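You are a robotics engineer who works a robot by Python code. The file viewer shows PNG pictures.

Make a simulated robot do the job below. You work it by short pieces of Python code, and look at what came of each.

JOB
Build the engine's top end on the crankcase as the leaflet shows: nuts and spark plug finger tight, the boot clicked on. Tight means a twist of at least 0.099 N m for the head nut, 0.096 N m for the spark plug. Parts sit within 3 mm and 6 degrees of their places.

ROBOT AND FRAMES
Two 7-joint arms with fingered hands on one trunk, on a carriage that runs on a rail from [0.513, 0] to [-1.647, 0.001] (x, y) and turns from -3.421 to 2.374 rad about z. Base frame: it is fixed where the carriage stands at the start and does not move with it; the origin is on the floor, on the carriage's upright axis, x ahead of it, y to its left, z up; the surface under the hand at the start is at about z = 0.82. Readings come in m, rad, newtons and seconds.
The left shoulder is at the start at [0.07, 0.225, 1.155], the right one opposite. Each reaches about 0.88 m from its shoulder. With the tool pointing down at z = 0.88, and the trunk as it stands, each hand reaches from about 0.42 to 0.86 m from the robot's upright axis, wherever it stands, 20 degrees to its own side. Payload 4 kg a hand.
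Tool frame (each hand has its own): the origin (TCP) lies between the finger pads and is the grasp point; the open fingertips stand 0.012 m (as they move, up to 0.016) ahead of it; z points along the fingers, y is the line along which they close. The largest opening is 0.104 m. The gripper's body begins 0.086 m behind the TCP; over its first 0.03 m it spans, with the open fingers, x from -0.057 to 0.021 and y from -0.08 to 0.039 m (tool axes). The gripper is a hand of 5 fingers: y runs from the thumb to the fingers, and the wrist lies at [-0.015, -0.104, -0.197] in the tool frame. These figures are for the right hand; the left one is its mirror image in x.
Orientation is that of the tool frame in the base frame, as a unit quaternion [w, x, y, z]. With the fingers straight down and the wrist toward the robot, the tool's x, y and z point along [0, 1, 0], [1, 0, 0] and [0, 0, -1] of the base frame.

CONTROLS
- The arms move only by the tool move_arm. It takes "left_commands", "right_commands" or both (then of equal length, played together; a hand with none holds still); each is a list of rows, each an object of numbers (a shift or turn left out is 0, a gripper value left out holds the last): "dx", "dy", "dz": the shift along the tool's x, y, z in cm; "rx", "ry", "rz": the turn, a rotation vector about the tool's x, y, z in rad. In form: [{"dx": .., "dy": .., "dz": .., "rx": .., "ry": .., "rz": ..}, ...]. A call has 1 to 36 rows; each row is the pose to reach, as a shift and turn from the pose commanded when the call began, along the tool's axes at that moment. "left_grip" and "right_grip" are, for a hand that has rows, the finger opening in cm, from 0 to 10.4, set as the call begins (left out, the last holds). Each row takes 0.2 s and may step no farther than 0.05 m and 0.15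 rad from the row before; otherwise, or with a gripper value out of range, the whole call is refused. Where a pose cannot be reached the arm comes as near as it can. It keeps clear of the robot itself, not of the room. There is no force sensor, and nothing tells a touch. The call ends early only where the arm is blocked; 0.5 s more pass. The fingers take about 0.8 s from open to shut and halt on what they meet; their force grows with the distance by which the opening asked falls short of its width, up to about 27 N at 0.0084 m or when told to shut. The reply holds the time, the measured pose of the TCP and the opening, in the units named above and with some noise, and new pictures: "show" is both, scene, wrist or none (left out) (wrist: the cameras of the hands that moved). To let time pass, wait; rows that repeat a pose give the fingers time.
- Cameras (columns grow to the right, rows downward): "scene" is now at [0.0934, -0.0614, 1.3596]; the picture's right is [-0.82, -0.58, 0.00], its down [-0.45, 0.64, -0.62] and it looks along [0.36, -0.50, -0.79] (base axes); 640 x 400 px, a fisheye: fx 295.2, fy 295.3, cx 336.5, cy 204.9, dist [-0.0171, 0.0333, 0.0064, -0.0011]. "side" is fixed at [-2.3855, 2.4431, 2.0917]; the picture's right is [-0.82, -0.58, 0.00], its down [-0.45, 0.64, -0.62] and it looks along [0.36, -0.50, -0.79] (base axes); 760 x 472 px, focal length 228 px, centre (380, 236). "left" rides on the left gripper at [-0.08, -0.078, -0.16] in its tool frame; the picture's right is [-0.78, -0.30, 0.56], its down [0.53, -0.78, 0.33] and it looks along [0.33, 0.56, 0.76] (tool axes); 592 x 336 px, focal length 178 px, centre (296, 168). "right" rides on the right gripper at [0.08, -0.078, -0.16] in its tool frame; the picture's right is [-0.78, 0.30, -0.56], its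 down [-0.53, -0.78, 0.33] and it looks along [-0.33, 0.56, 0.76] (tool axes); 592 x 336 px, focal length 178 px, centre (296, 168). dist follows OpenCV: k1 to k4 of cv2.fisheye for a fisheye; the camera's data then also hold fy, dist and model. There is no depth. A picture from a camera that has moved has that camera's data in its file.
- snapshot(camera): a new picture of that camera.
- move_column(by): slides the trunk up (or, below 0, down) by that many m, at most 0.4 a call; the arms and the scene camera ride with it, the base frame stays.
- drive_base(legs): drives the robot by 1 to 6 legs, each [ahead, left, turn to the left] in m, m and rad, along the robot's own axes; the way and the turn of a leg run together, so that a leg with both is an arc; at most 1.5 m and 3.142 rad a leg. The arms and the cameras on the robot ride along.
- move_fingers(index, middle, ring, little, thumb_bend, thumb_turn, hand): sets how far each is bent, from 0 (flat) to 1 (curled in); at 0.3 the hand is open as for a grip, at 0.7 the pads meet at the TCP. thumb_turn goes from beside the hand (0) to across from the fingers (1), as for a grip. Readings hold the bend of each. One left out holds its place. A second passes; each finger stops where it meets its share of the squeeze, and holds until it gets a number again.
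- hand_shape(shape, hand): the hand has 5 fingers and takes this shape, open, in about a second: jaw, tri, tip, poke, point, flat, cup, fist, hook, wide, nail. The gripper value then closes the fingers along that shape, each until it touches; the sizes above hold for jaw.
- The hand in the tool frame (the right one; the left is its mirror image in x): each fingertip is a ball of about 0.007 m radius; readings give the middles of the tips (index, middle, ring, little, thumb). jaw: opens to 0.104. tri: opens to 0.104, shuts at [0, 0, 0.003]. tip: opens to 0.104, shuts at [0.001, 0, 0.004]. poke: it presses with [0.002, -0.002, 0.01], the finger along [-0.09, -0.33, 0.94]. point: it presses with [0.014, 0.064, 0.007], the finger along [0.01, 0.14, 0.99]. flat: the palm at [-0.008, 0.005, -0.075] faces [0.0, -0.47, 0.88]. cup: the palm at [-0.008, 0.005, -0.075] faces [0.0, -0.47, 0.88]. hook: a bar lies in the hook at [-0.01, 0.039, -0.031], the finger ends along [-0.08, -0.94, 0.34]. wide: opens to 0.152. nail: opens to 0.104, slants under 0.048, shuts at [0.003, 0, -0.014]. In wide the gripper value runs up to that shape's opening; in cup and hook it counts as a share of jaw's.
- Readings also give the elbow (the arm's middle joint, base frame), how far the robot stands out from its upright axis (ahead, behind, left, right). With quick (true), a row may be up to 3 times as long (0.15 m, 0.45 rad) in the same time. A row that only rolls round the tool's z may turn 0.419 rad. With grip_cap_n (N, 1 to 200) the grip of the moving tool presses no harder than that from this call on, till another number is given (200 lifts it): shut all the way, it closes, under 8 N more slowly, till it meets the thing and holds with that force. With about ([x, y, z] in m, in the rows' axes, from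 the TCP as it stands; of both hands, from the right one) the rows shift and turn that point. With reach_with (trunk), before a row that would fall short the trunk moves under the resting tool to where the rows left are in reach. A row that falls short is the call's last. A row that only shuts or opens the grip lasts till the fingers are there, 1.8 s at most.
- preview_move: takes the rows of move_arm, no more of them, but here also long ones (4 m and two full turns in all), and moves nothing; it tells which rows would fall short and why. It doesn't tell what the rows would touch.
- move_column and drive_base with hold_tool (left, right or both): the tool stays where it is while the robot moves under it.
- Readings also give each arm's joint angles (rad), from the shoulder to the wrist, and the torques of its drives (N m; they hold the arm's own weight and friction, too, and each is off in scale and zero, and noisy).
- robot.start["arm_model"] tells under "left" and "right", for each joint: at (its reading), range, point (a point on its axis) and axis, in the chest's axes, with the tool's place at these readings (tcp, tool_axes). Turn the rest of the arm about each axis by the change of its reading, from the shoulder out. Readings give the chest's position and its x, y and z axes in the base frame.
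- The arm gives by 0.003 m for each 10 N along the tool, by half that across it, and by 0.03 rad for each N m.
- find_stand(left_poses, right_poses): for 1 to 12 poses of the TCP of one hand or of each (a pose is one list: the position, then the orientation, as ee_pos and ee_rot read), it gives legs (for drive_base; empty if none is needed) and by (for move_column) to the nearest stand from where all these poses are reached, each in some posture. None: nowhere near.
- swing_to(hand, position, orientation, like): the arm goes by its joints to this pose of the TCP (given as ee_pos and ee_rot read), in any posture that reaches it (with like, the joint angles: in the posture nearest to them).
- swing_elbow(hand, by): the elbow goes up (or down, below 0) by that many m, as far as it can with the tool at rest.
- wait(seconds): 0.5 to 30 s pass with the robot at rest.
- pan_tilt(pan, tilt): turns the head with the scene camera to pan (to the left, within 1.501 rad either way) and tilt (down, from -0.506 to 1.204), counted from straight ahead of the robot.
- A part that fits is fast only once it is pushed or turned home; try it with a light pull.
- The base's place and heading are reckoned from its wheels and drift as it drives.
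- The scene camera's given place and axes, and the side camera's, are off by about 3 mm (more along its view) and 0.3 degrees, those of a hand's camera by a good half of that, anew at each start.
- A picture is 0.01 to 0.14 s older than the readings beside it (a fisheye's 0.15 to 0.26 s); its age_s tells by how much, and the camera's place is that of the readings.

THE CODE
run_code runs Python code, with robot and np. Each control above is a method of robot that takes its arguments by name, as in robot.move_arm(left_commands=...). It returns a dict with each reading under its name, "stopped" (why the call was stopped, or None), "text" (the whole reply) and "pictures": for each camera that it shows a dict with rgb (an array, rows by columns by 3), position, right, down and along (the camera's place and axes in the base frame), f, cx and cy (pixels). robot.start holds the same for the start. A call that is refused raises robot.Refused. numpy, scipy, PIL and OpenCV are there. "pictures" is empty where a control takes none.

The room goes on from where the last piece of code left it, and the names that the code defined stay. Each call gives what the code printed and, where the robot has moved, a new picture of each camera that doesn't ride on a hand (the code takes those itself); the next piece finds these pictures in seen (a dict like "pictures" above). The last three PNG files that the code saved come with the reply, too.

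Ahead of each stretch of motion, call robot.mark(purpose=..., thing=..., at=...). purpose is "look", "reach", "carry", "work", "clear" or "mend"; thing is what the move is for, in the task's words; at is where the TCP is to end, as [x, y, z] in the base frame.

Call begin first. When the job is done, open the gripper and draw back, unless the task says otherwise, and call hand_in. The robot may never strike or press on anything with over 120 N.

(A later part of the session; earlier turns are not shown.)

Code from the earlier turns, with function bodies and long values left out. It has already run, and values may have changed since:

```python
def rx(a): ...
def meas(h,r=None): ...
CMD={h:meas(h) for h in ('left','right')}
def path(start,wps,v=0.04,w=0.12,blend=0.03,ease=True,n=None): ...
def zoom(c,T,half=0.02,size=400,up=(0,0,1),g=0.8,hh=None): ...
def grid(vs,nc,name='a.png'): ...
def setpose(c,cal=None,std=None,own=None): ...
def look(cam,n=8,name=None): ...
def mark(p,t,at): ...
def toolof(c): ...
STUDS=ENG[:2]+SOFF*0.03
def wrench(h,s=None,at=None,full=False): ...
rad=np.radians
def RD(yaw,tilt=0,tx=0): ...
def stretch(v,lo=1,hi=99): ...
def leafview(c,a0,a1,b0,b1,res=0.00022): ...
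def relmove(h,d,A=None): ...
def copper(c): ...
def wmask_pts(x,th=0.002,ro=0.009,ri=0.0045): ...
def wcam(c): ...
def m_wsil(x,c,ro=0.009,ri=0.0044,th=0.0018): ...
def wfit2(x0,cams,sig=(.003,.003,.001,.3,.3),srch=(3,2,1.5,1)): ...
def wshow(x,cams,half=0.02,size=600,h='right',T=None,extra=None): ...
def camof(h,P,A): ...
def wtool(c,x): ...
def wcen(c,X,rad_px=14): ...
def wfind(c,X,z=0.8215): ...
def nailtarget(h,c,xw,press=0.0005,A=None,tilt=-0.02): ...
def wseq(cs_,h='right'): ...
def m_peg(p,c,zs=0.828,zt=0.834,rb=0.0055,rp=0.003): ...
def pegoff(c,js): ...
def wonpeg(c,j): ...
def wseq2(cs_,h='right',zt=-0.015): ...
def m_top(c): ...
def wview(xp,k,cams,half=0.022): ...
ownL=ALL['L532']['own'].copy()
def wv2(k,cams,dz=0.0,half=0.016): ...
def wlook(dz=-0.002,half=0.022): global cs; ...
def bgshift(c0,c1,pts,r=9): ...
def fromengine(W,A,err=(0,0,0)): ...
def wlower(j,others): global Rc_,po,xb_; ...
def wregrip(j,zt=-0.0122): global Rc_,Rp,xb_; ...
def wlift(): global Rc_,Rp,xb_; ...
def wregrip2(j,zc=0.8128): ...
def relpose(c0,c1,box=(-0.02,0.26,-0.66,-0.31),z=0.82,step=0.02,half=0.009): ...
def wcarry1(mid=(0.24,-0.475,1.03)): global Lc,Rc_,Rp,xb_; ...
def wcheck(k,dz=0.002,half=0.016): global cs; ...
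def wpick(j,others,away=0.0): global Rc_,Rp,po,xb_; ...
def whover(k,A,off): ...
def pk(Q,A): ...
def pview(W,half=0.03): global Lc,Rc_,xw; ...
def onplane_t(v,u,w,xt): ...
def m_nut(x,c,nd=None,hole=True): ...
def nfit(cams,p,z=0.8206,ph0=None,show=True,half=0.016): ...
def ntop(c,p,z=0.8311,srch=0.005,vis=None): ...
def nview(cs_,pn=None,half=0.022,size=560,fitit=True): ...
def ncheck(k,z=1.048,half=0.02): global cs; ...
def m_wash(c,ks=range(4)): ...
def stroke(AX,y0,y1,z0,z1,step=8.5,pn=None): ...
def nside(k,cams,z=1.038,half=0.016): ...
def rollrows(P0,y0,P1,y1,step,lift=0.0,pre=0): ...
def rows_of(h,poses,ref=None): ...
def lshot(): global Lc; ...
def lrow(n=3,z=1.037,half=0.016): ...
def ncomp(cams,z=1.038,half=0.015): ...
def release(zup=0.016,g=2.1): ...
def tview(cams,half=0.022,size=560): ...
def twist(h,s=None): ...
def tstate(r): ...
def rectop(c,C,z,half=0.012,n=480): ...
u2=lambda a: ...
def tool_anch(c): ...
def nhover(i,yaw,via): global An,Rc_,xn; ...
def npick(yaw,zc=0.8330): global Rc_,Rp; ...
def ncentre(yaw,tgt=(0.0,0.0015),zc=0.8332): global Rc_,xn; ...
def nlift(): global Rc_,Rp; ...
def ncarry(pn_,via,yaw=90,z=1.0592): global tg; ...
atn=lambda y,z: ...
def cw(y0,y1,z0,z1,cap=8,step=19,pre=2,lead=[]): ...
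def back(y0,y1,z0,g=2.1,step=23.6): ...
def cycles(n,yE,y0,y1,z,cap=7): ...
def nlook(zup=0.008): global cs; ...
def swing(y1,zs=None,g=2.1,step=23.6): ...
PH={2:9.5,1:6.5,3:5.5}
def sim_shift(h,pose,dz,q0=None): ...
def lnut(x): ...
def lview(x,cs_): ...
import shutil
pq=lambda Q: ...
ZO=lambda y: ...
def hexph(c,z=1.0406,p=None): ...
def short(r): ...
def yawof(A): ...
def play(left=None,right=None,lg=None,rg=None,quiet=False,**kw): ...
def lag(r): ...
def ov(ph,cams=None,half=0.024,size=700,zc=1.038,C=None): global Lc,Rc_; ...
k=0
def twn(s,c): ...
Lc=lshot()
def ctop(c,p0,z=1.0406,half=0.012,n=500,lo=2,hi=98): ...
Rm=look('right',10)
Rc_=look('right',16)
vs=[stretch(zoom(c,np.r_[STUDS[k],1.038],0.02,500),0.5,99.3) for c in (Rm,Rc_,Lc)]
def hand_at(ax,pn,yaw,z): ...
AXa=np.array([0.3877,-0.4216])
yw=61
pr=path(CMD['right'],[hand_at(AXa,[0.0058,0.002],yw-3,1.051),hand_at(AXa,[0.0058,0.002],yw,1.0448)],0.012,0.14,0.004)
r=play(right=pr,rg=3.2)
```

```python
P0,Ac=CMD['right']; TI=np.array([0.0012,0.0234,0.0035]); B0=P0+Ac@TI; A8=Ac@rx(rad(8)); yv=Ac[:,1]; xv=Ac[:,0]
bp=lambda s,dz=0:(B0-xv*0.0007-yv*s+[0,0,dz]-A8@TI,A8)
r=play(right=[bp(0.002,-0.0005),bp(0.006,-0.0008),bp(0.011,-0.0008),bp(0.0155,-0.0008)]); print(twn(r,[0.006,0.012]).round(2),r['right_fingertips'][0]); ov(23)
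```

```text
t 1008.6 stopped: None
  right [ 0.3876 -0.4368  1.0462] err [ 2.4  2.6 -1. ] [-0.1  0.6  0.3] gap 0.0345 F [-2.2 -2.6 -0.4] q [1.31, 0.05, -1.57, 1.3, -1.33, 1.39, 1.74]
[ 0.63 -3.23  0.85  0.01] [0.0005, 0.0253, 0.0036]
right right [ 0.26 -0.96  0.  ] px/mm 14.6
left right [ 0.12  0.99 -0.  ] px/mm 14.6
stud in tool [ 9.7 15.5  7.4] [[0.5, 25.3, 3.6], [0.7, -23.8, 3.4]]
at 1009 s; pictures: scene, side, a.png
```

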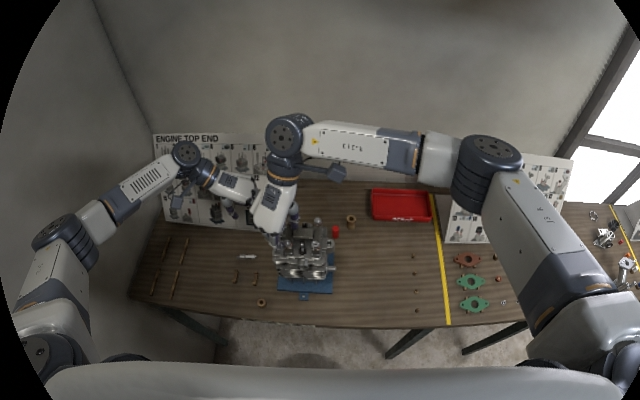

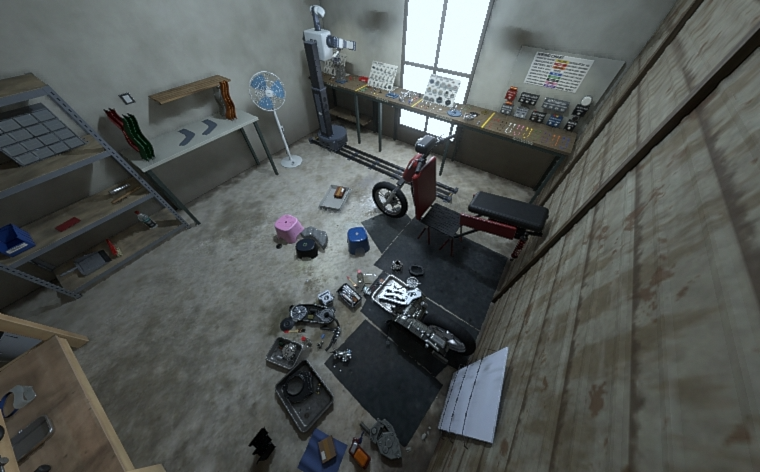

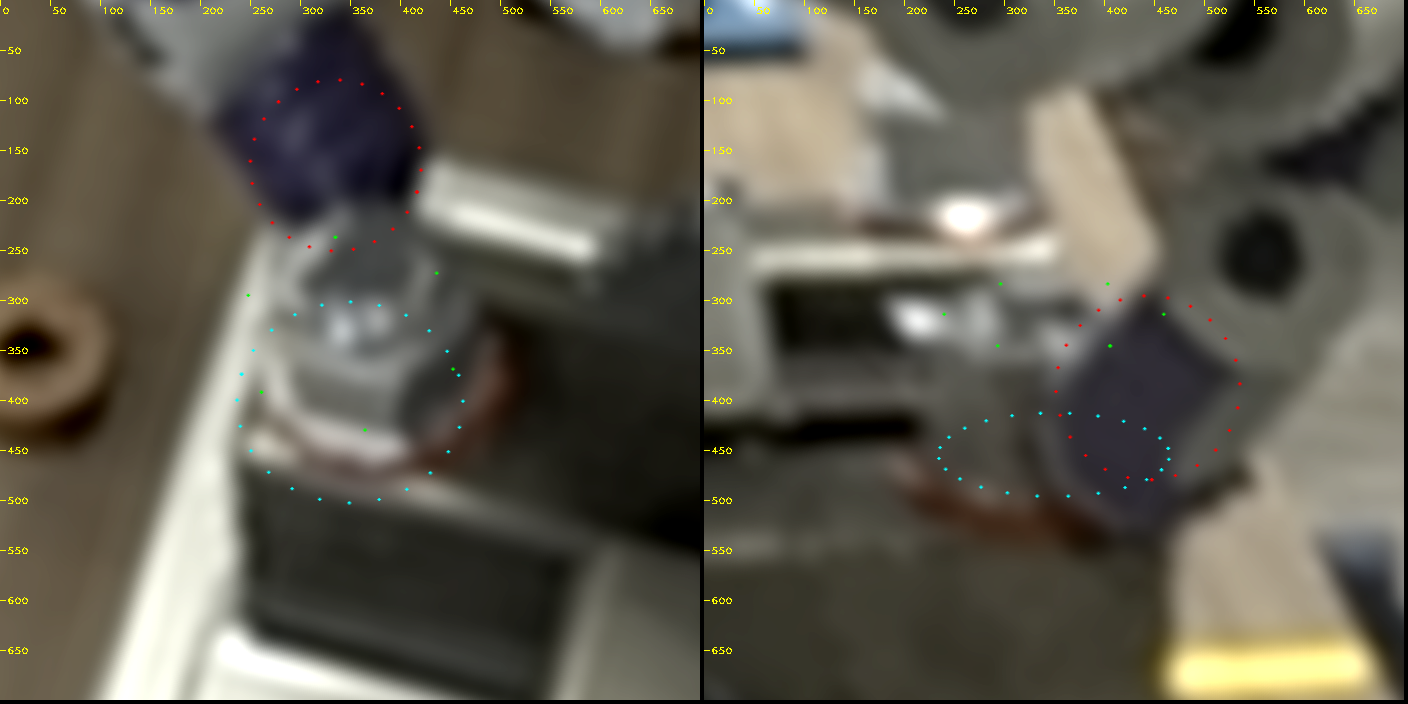

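```python
bp=lambda s,dx=0,dz=-0.0004:(B0+xv*dx-yv*s+[0,0,dz]-A8@TI,A8)
r=play(right=[bp(0.018,0.0015),bp(0.022,0.002)]); print(twn(r,[0.006,0.016]).round(2),r['right_fingertips'][0]); ov(23)
```

```text
t 1009.6 stopped: None
  right [ 0.3846 -0.4407  1.0465] err [ 4.9  3.1 -1.1] [-0.1  0.3  0.1] gap 0.0334 F [-7.2 -3.2 -0.1] q [1.31, 0.05, -1.57, 1.3, -1.32, 1.39, 1.73]
[ 4.71 -6.18  0.91 -0.02] [-0.0013, 0.0267, 0.0054]
right right [ 0.3  -0.95  0.  ] px/mm 14.6
left right [ 0.12  0.99 -0.  ] px/mm 14.6
stud in tool [ 9.7 21.1  7.6] [[-1.3, 26.7, 5.4], [0.2, -25.8, 3.3]]
at 1010 s; pictures: scene, side, a.png
```

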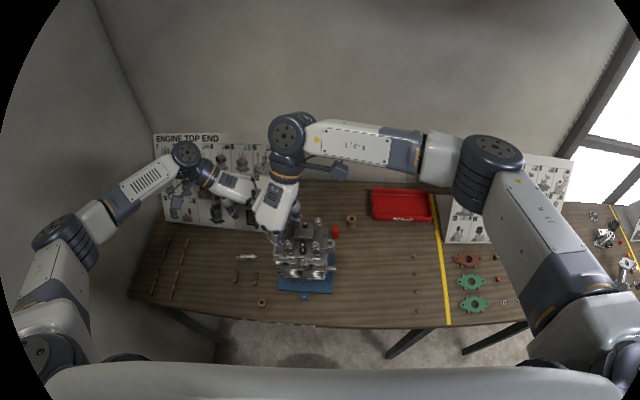

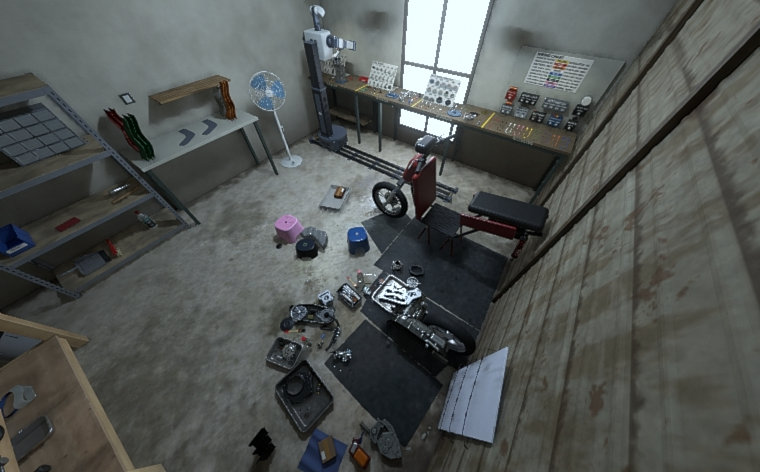

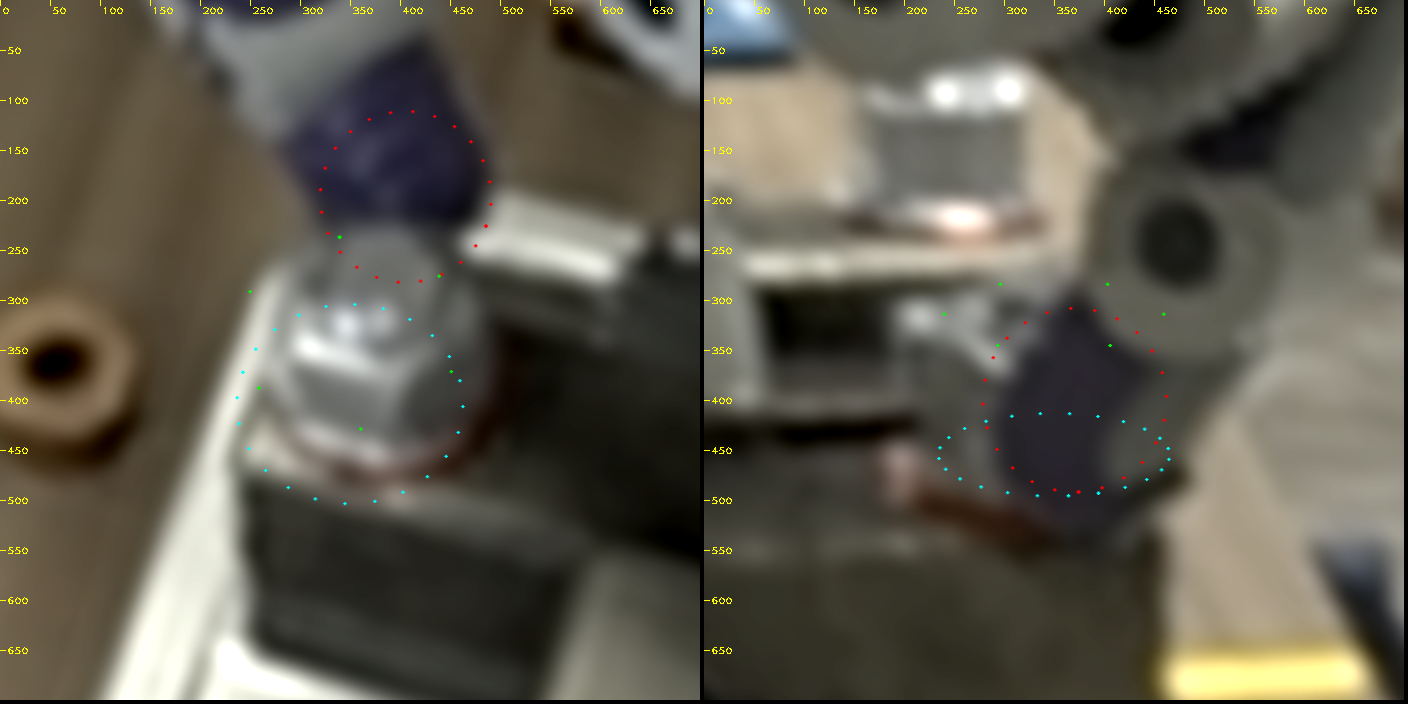

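```python
PH[0]=24.0; yw=31; AXa=np.array([0.3885,-0.4222]); PNs=[0.0138,0.0]
mark('reach','head nut',hand_at(AXa,PNs,yw,1.044)[0])
pr=[bp(0.014,0.0,0.001),bp(0.008,0,0.008)]; CM=pr[-1]
pr+=path(CM,[hand_at(AXa,PNs,yw,1.056)],0.012,0.14)
r=play(right=pr,grip_cap_n=16)
ST=robot.move_fingers(index=0.61,thumb_bend=0.62,thumb_turn=0.835,hand='right'); print(ST['right_fingertips'][0],ST['right_fingertips'][4])
r=play(right=[hand_at(AXa,PNs,yw,1.051),hand_at(AXa,PNs,yw,1.0455)]); ov(PH[0]); Rb,Lb=Rc_,Lc
```

```text
t 1011.5 stopped: None
  right [ 0.3974 -0.4332  1.0556] err [ 1.8  0.8 -0.4] [-0.1  0.6  0.4] gap 0.0316 F [ 0.2 -0.  -0.9] q [1.26, 0.19, -1.53, 1.47, -1.37, 1.1, 2.21]
[0.0058, 0.019, 0.0041] [0.0201, -0.0193, 0.0012]
t 1013.4 stopped: None
  right [ 0.3972 -0.4319  1.0421] err [ 1.6  2.1 -3.4] [-0.1  0.6 -0.1] gap 0.028 F [ 0.5 -0.2 -1. ] q [1.24, 0.19, -1.54, 1.46, -1.38, 1.09, 2.2]
right right [-0.16 -0.99  0.  ] px/mm 14.6
left right [ 0.12  0.99 -0.  ] px/mm 14.6
stud in tool [18.2 -2.6  6.6] [[5.8, 19.0, 4.1], [22.1, -20.9, 2.3]]
at 1013 s; pictures: scene, side, a.png
```

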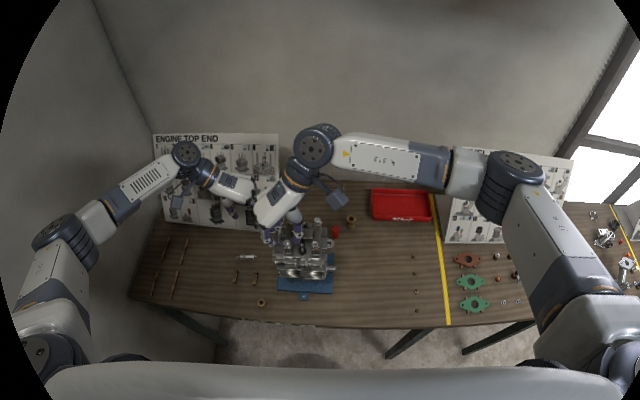

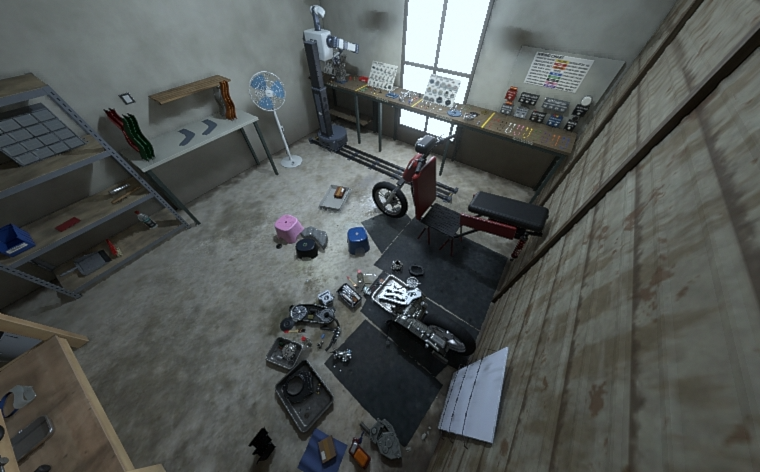

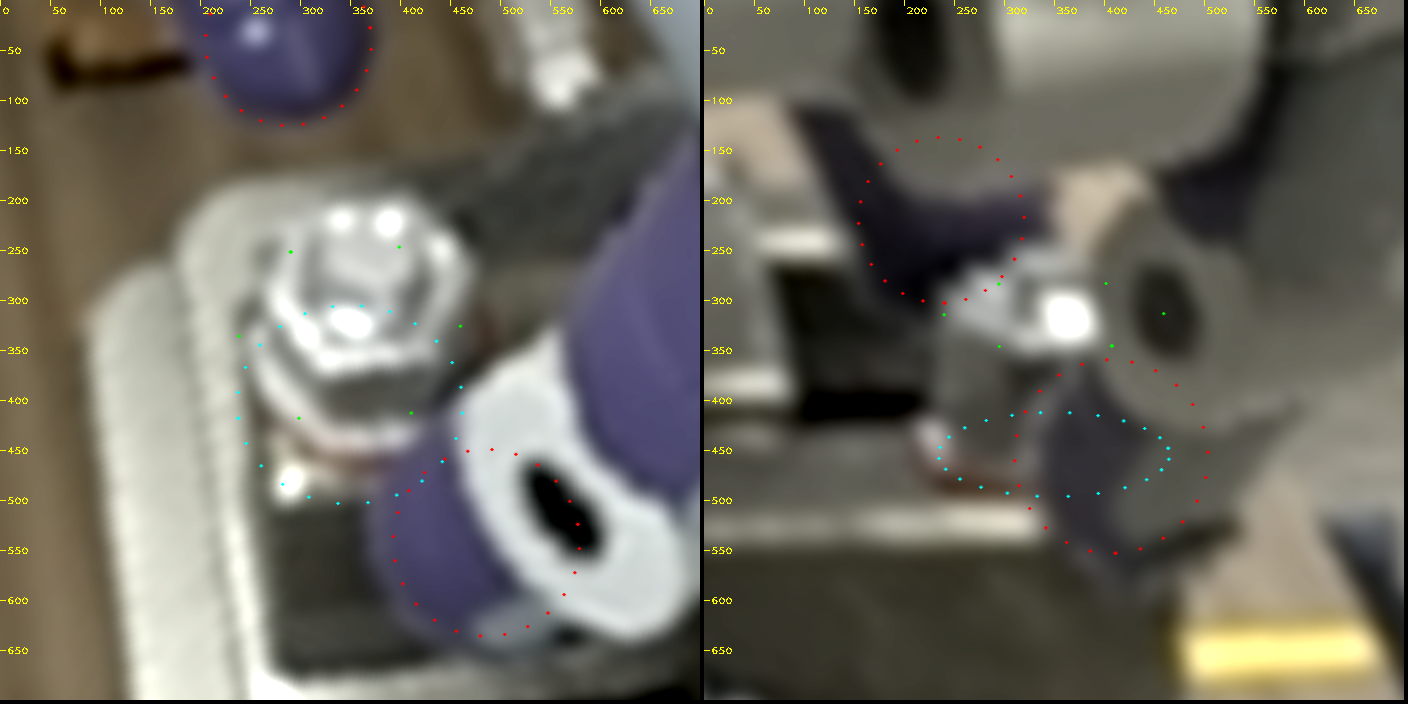

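```python
P0,Ac=CMD['right']; r=play(right=[(P0+Ac@[0.0011,0,0.0006],Ac)],grip_cap_n=15); S0=r; Rb=look('right',16); Lb=lshot()
mark('work','head nut',CMD['right'][0])
ST=robot.move_fingers(index=0.86,thumb_bend=0.80,hand='right'); S1=ST
print(ST['t'],ST['right_bend'],ST['right_joint torques'],S0['right_joint torques'],twn(S0,[0.014,-0.001]).round(3),twn(ST,[0.014,-0.001]).round(3)); ov(PH[0])
```

```text
t 1013.9 stopped: None
  right [ 0.3967 -0.4319  1.0431] err [ 1.7  1.2 -1.8] [-0.1  0.6 -0.1] gap 0.028 F [ 0.  -0.2 -0.6] q [1.24, 0.2, -1.54, 1.47, -1.39, 1.09, 2.2]
1015.1 [0.72, 0.93, 0.95, 0.96, 0.81, 0.92] [16.27, 0.7, 6.99, 2.83, 0.16, 0.26, 0.16] [16.0, -0.19, 7.87, 3.7, 0.57, -0.45, 0.15] [-0.112 -0.131  0.63  -0.014] [ 1.061 -3.069  1.303  0.029]
right right [-0.17 -0.98  0.  ] px/mm 14.6
left right [ 0.12  0.99 -0.  ] px/mm 14.6
stud in tool [17.  -3.7  7.7] [[6.4, 3.5, -0.7], [21.5, 10.3, -8.0]]
at 1015 s; pictures: scene, side, a.png
```

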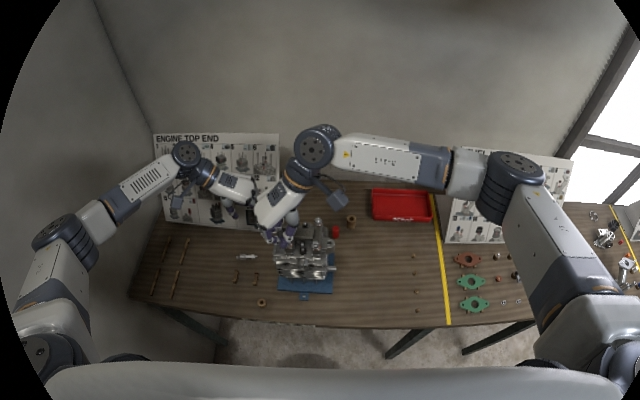

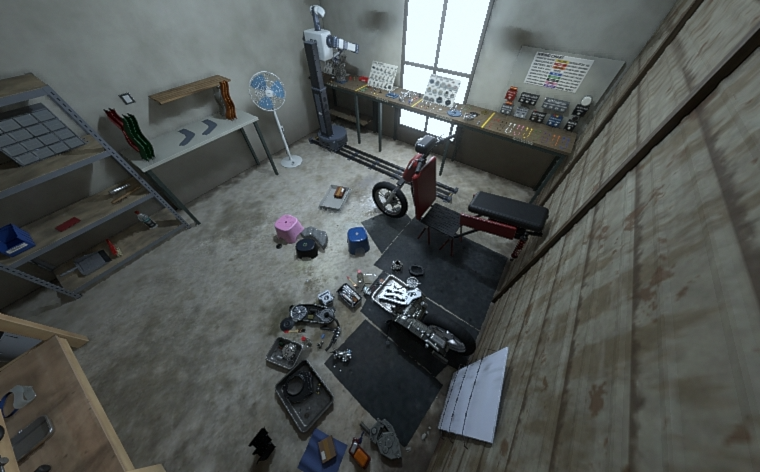

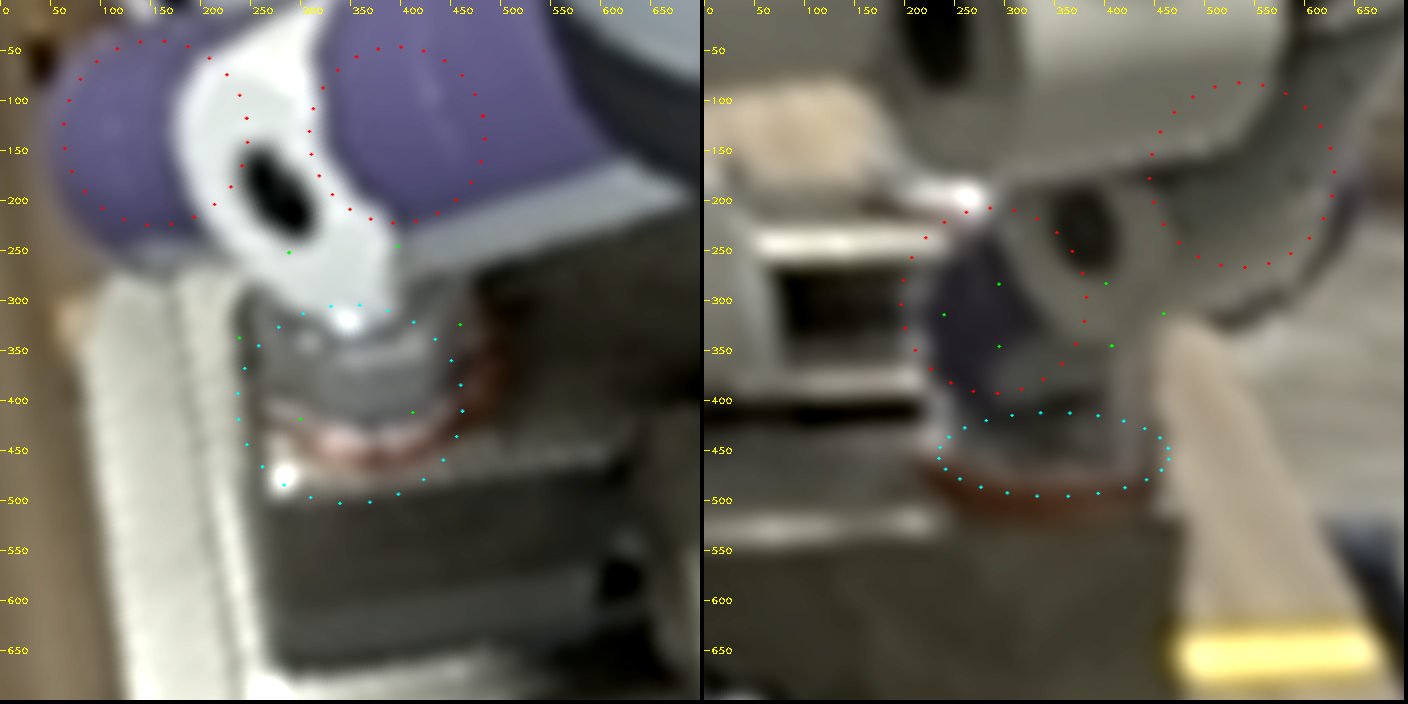

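```python
P0,Ac=CMD['right']; mark('clear','head nut',P0+[0,0,0.014]); r=play(right=[(P0+[0,0,0.006],Ac),(P0+[0,0,0.015],Ac)],quiet=True)
yw=54; A8=RD(yw)@rx(rad(8)); xv=RD(yw)[:,0]; yv=RD(yw)[:,1]; TI=np.array([0.0010,0.0234,0.0035])
AXa=np.array([0.3877,-0.4222,0.0])
bp=lambda d,s=0.003,z=1.0405:(AXa+yv*d-xv*s+[0,0,z]-A8@TI,A8)
mark('work','head nut',bp(0.010)[0])
r=play(right=path(CMD['right'],[bp(0.018,z=1.052)],0.008,0.12,n=5),rg=3.2,grip_cap_n=200,quiet=True)
r=play(right=[bp(0.018,z=1.046),bp(0.017)]); print(r['right_fingertips'][0],r['right_fingertips'][4],twn(r,[0,0]).round(2)); ov(PH[0]); Rb,Lb=Rc_,Lc
```

```text
t 1018.4 stopped: None
  right [ 0.3904 -0.4279  1.0463] err [ 2.8  1.3 -0.9] [-0.1  0.7  0. ] gap 0.0311 F [ 0.3 -0.3 -0.8] q [1.31, 0.08, -1.58, 1.37, -1.35, 1.32, 1.89]
[-0.0004, 0.0229, 0.0037] [0.0001, -0.0246, 0.0033] [-0.43  0.09  0.85  0.03]
right right [ 0.06 -1.    0.  ] px/mm 14.6
left right [ 0.12  0.99 -0.  ] px/mm 14.6
stud in tool [7.3 7.6 9.5] [[-0.4, 22.9, 3.7], [0.1, -24.6, 3.3]]
at 1018 s; pictures: scene, side, a.png
```

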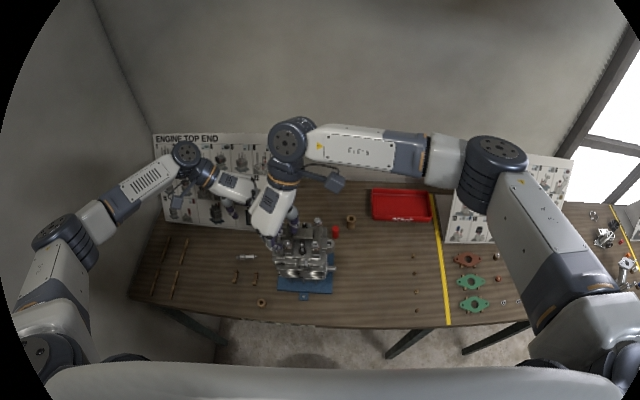

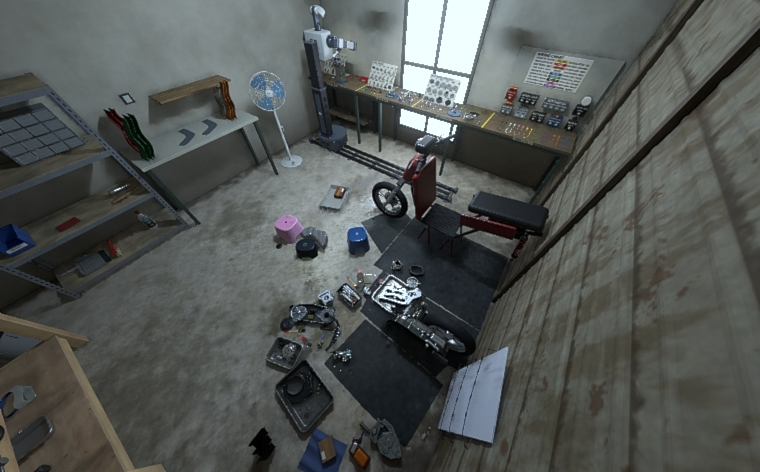

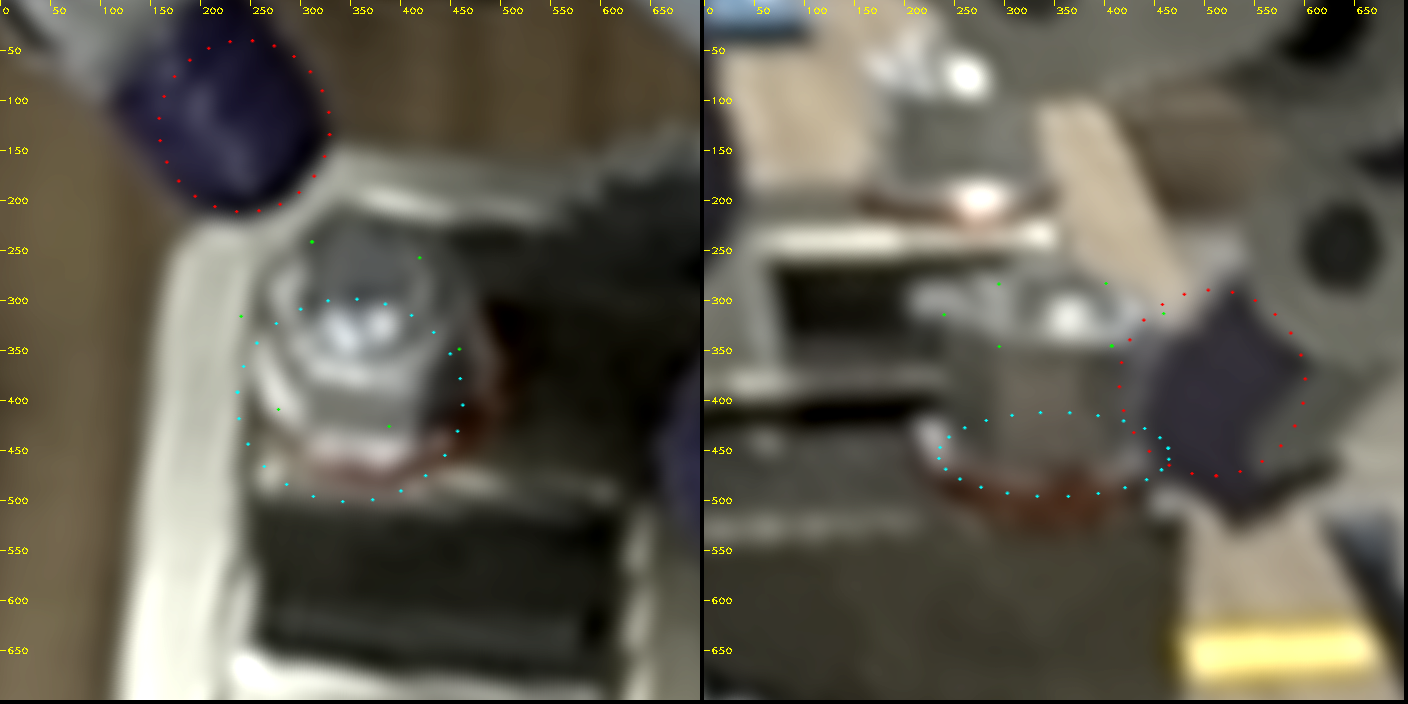

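```python
REC=[(ST,Rb,Lb)]
for d in (0.012,0.007,0.002,-0.003,-0.008,-0.013):
    r=play(right=[bp(d,s=0.0003)],quiet=True); c=look('right',8); l_=look('left',6); l_['own']=ownL.copy(); setpose(l_); REC.append((r,c,l_))
    F=wrench('right',r); P,A=meas('right'); t=np.array(r['right_fingertips'][0]); B=P+A@t-np.r_[STUDS[0],0]
    print(r['t'],d,'F',np.round([F@xv,F@yv,F[2]],1),'tip',(t*1000).round(1),'ball(raw)',np.round([B@xv*1000,B@yv*1000,B[2]*1000],1))
    if np.linalg.norm(F)>20 or r['stopped'] or B@xv<-0.011: break
vs=[]
for r,c,l_ in REC:
    v=stretch(zoom(c,np.r_[STUDS[k],1.038],0.02,400),0.5,99.3); vs.append(v)
vs2=[stretch(zoom(l_,np.r_[STUDS[k],1.038],0.02,400),0.5,99.3) for r,c,l_ in REC]
while len(vs)%4: vs.append(np.zeros((400,400,3),np.uint8)); vs2.append(np.zeros((400,400,3),np.uint8))
grid(vs,4,'a.png'); grid(vs2,4,'b.png')
```

```text
1019.0 0.012 F [ 0.1 -0.8  0.4] tip [-0.4 22.9  3.7] ball(raw) [  -5.4   12.3 1040. ]
1019.6 0.007 F [-0.  -3.3 -0.7] tip [-0.9 26.   4.9] ball(raw) [  -5.3   11.9 1039.1]
1020.4 0.002 F [ 0.4 -7.9 -0.9] tip [-0.9 27.6  4.7] ball(raw) [  -4.2   10.2 1039.5]
1021.1 -0.003 F [  0.2 -13.2  -0.9] tip [-1.1 29.1  4. ] ball(raw) [  -5.    10.5 1039.7]
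1021.9 -0.008 F [ -0.2 -19.3  -0.6] tip [ 0.  30.3  5. ] ball(raw) [  -4.6   11.3 1038.5]
1022.6 -0.013 F [  0.8 -26.    0. ] tip [ 0.  30.3  5. ] ball(raw) [  -5.4    9.5 1038.8]
at 1023 s; pictures: scene, side, a.png, b.png
```

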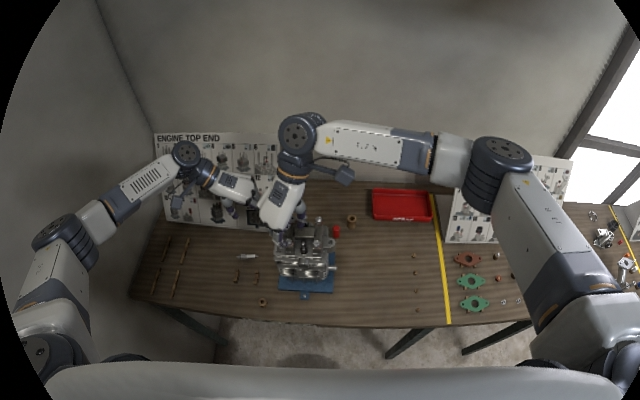

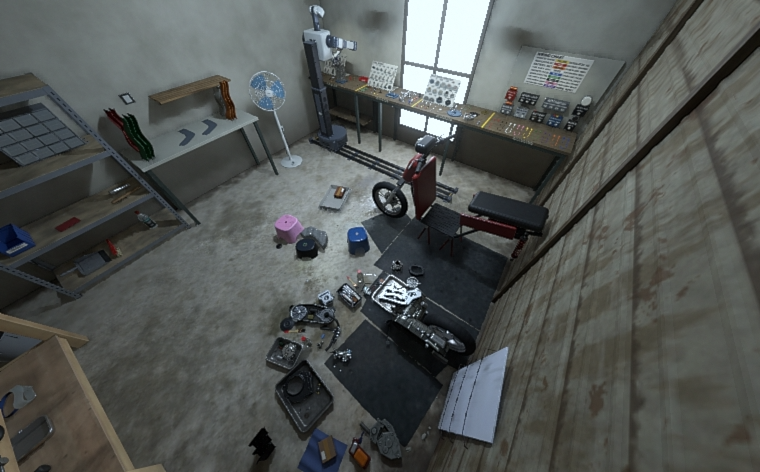

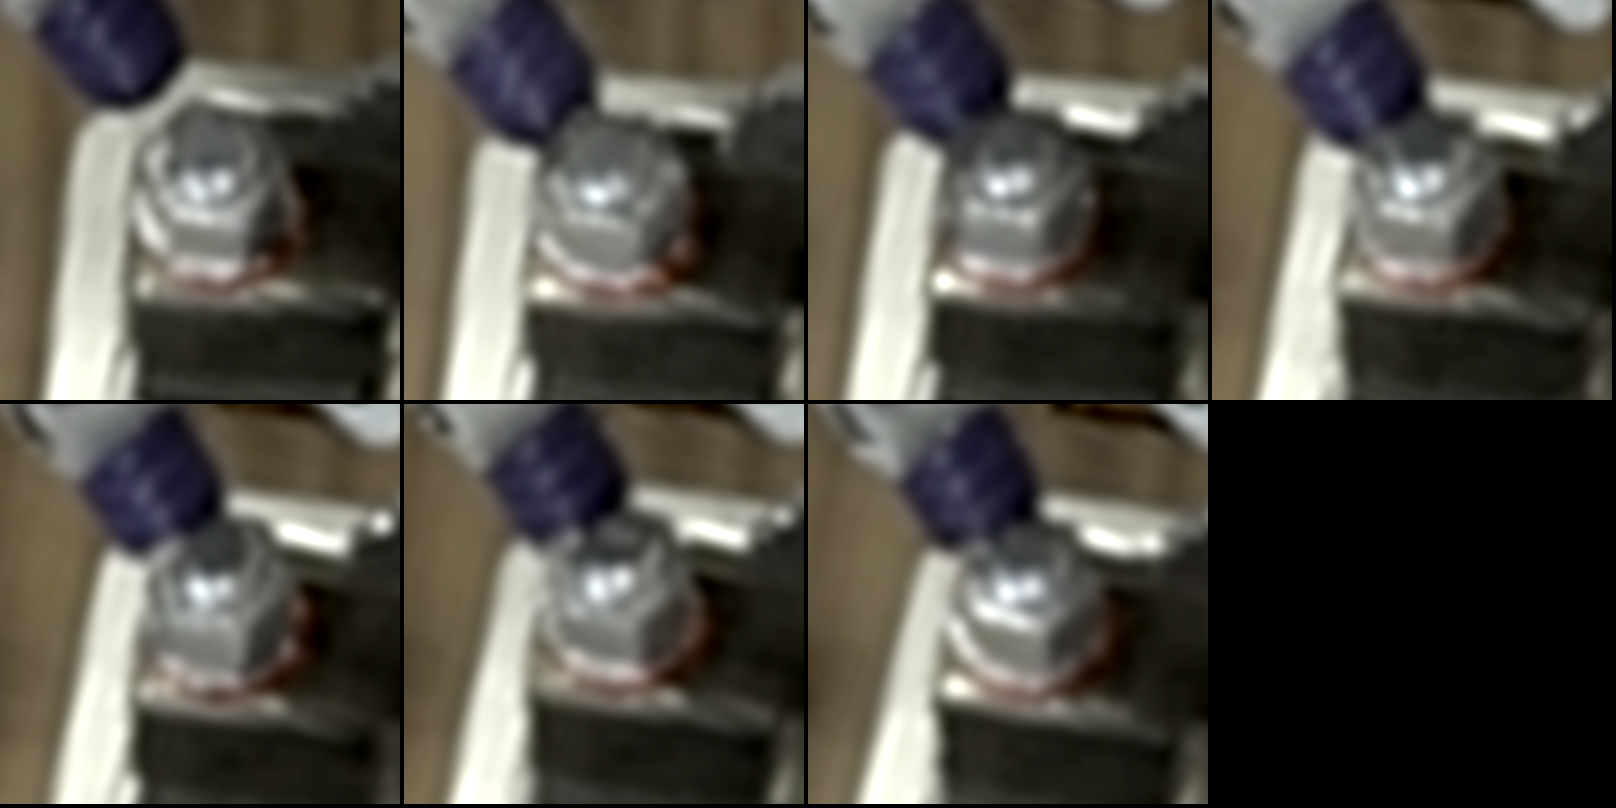

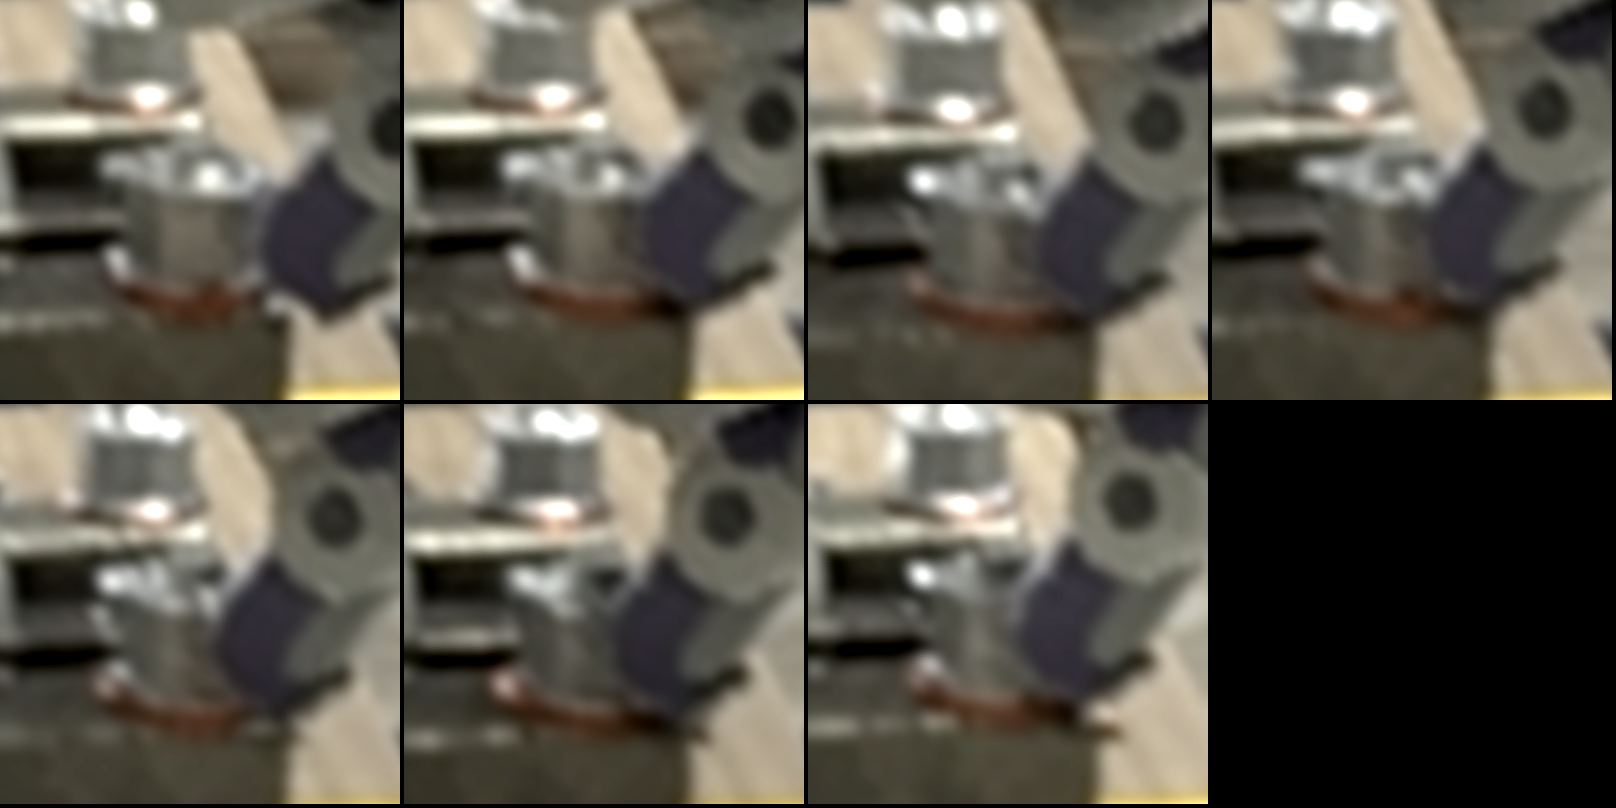

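```python
ov(PH[0],half=0.02,size=800); shutil.copy('a.png','b.png')
grid([rectop(c,STUDS[0]+[0.0035,0.0],1.0406,0.014,400) for r,c,l_ in (REC[0],REC[2],REC[4])]+[rectop(Rc_,STUDS[0]+[0.0035,0.0],1.0406,0.014,400)],4,'a.png')
```

```text
right right [ 0.18 -0.98  0.  ] px/mm 20.0
left right [ 0.1   0.99 -0.  ] px/mm 20.0
stud in tool [ 5.5 21.4  8.6] [[0.0, 30.3, 5.0], [0.1, -24.6, 3.3]]
at 1023 s; pictures: b.png, a.png
```

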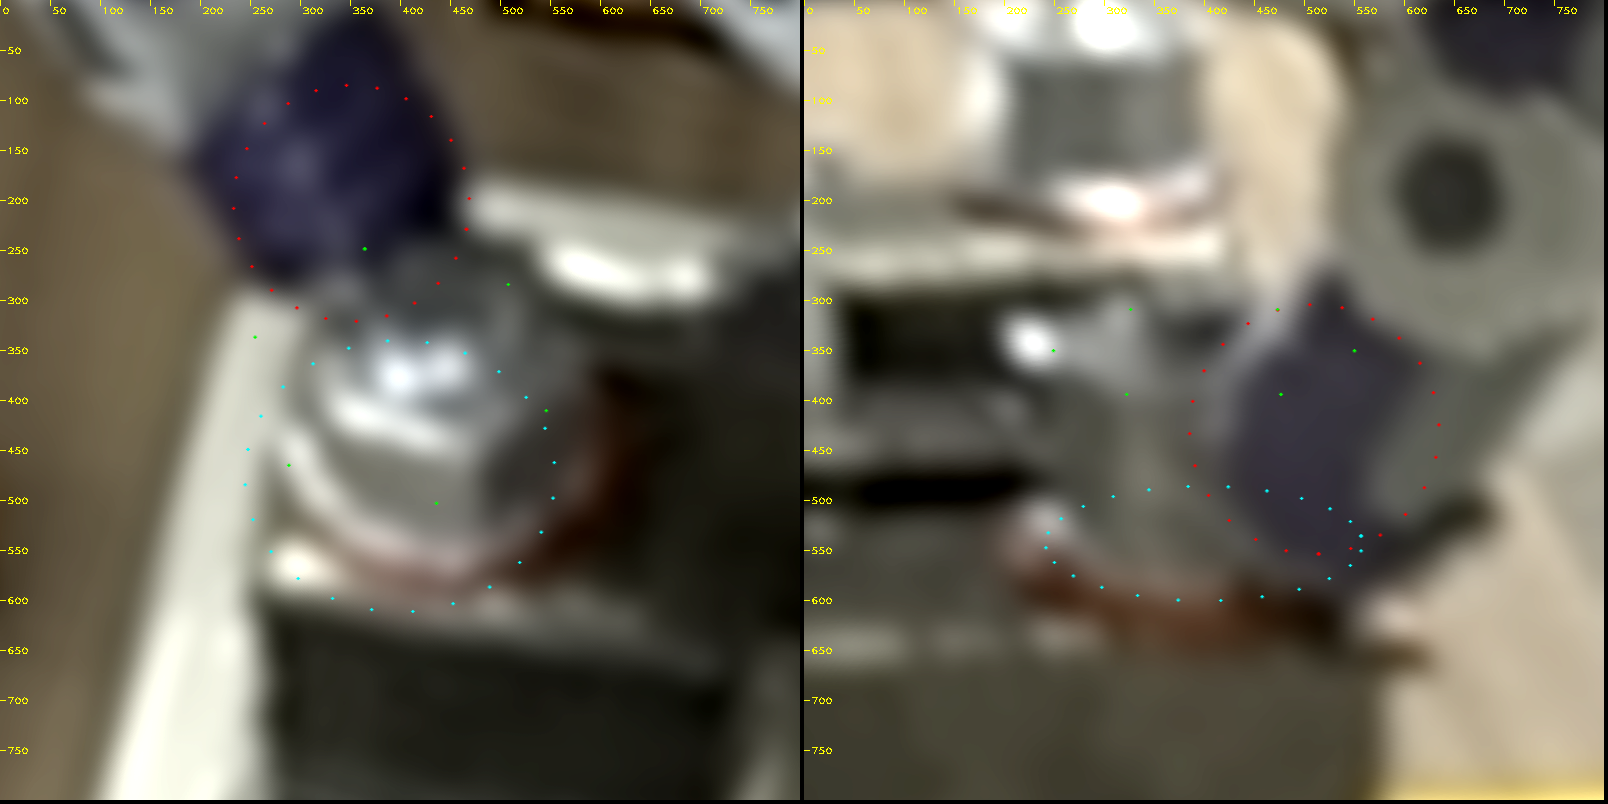

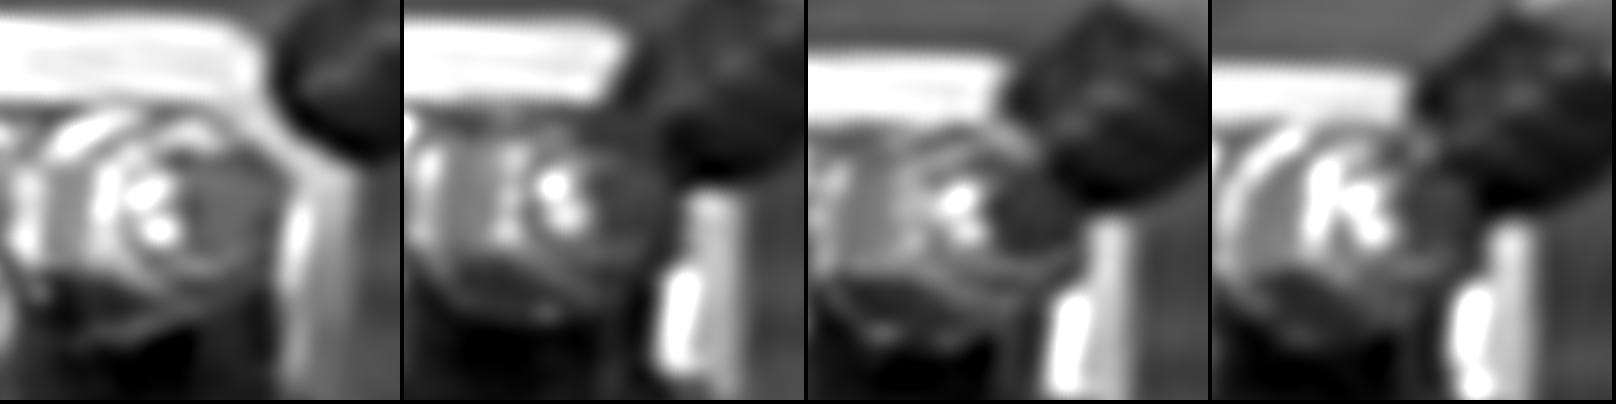

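```python
def pstep(ds,s=0.0003):
    r=play(right=[bp(d,s=s) for d in ds],quiet=True); c=look('right',10); l_=lshot(); REC.append((r,c,l_))
    F=wrench('right',r); P,A=toolof(c); t=np.array(r['right_fingertips'][0]); B=P+A@t-np.r_[STUDS[k],0]
    print(r['t'],ds[-1],r['stopped'],'F',np.round([F@xv,F@yv,F[2]],1),'tip',(t*1000).round(1),'ball(raw)',np.round([B@xv*1000,B@yv*1000,B[2]*1000],1)); return r,F
r,F=pstep([-0.017,-0.021]); ov(PH[0],half=0.02,size=800); shutil.copy('a.png','b.png'); Rpk=Rc_
r=play(right=[bp(d,s=0.0003) for d in (-0.012,0.0,0.011,0.017)]); Rc_=look('right',16); lshot()
grid([rectop(c,STUDS[0]+[0.0035,0.0],1.0406,0.014,500) for c in (Rb,Rpk,Rc_)]+[stretch(zoom(c,np.r_[STUDS[k],1.038],0.016,500),0.5,99.3) for c in (Lb,Lc,Rc_)],3,'a.png')
```

```text
1023.7 -0.021 None F [ 1.6 -0.8 -4.5] tip [ 0.8 17.3  2.8] ball(raw) [  -5.   -24.1 1043.8]
right right [ 0.28 -0.96  0.  ] px/mm 20.0
left right [ 0.12  0.99 -0.  ] px/mm 20.0
stud in tool [ 5.8 42.1  5.6] [[0.8, 17.3, 2.8], [0.1, -24.6, 3.3]]
t 1025.2 stopped: None
  right [ 0.38   -0.4377  1.0466] err [ -5.4 -10.1  -0.6] [-0.6  0.7 -0.4] gap 0.0253 F [ 8.7 18.5 -3.9] q [1.31, 0.09, -1.58, 1.37, -1.35, 1.32, 1.89]
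at 1029 s; pictures: scene, side, b.png, a.png
```

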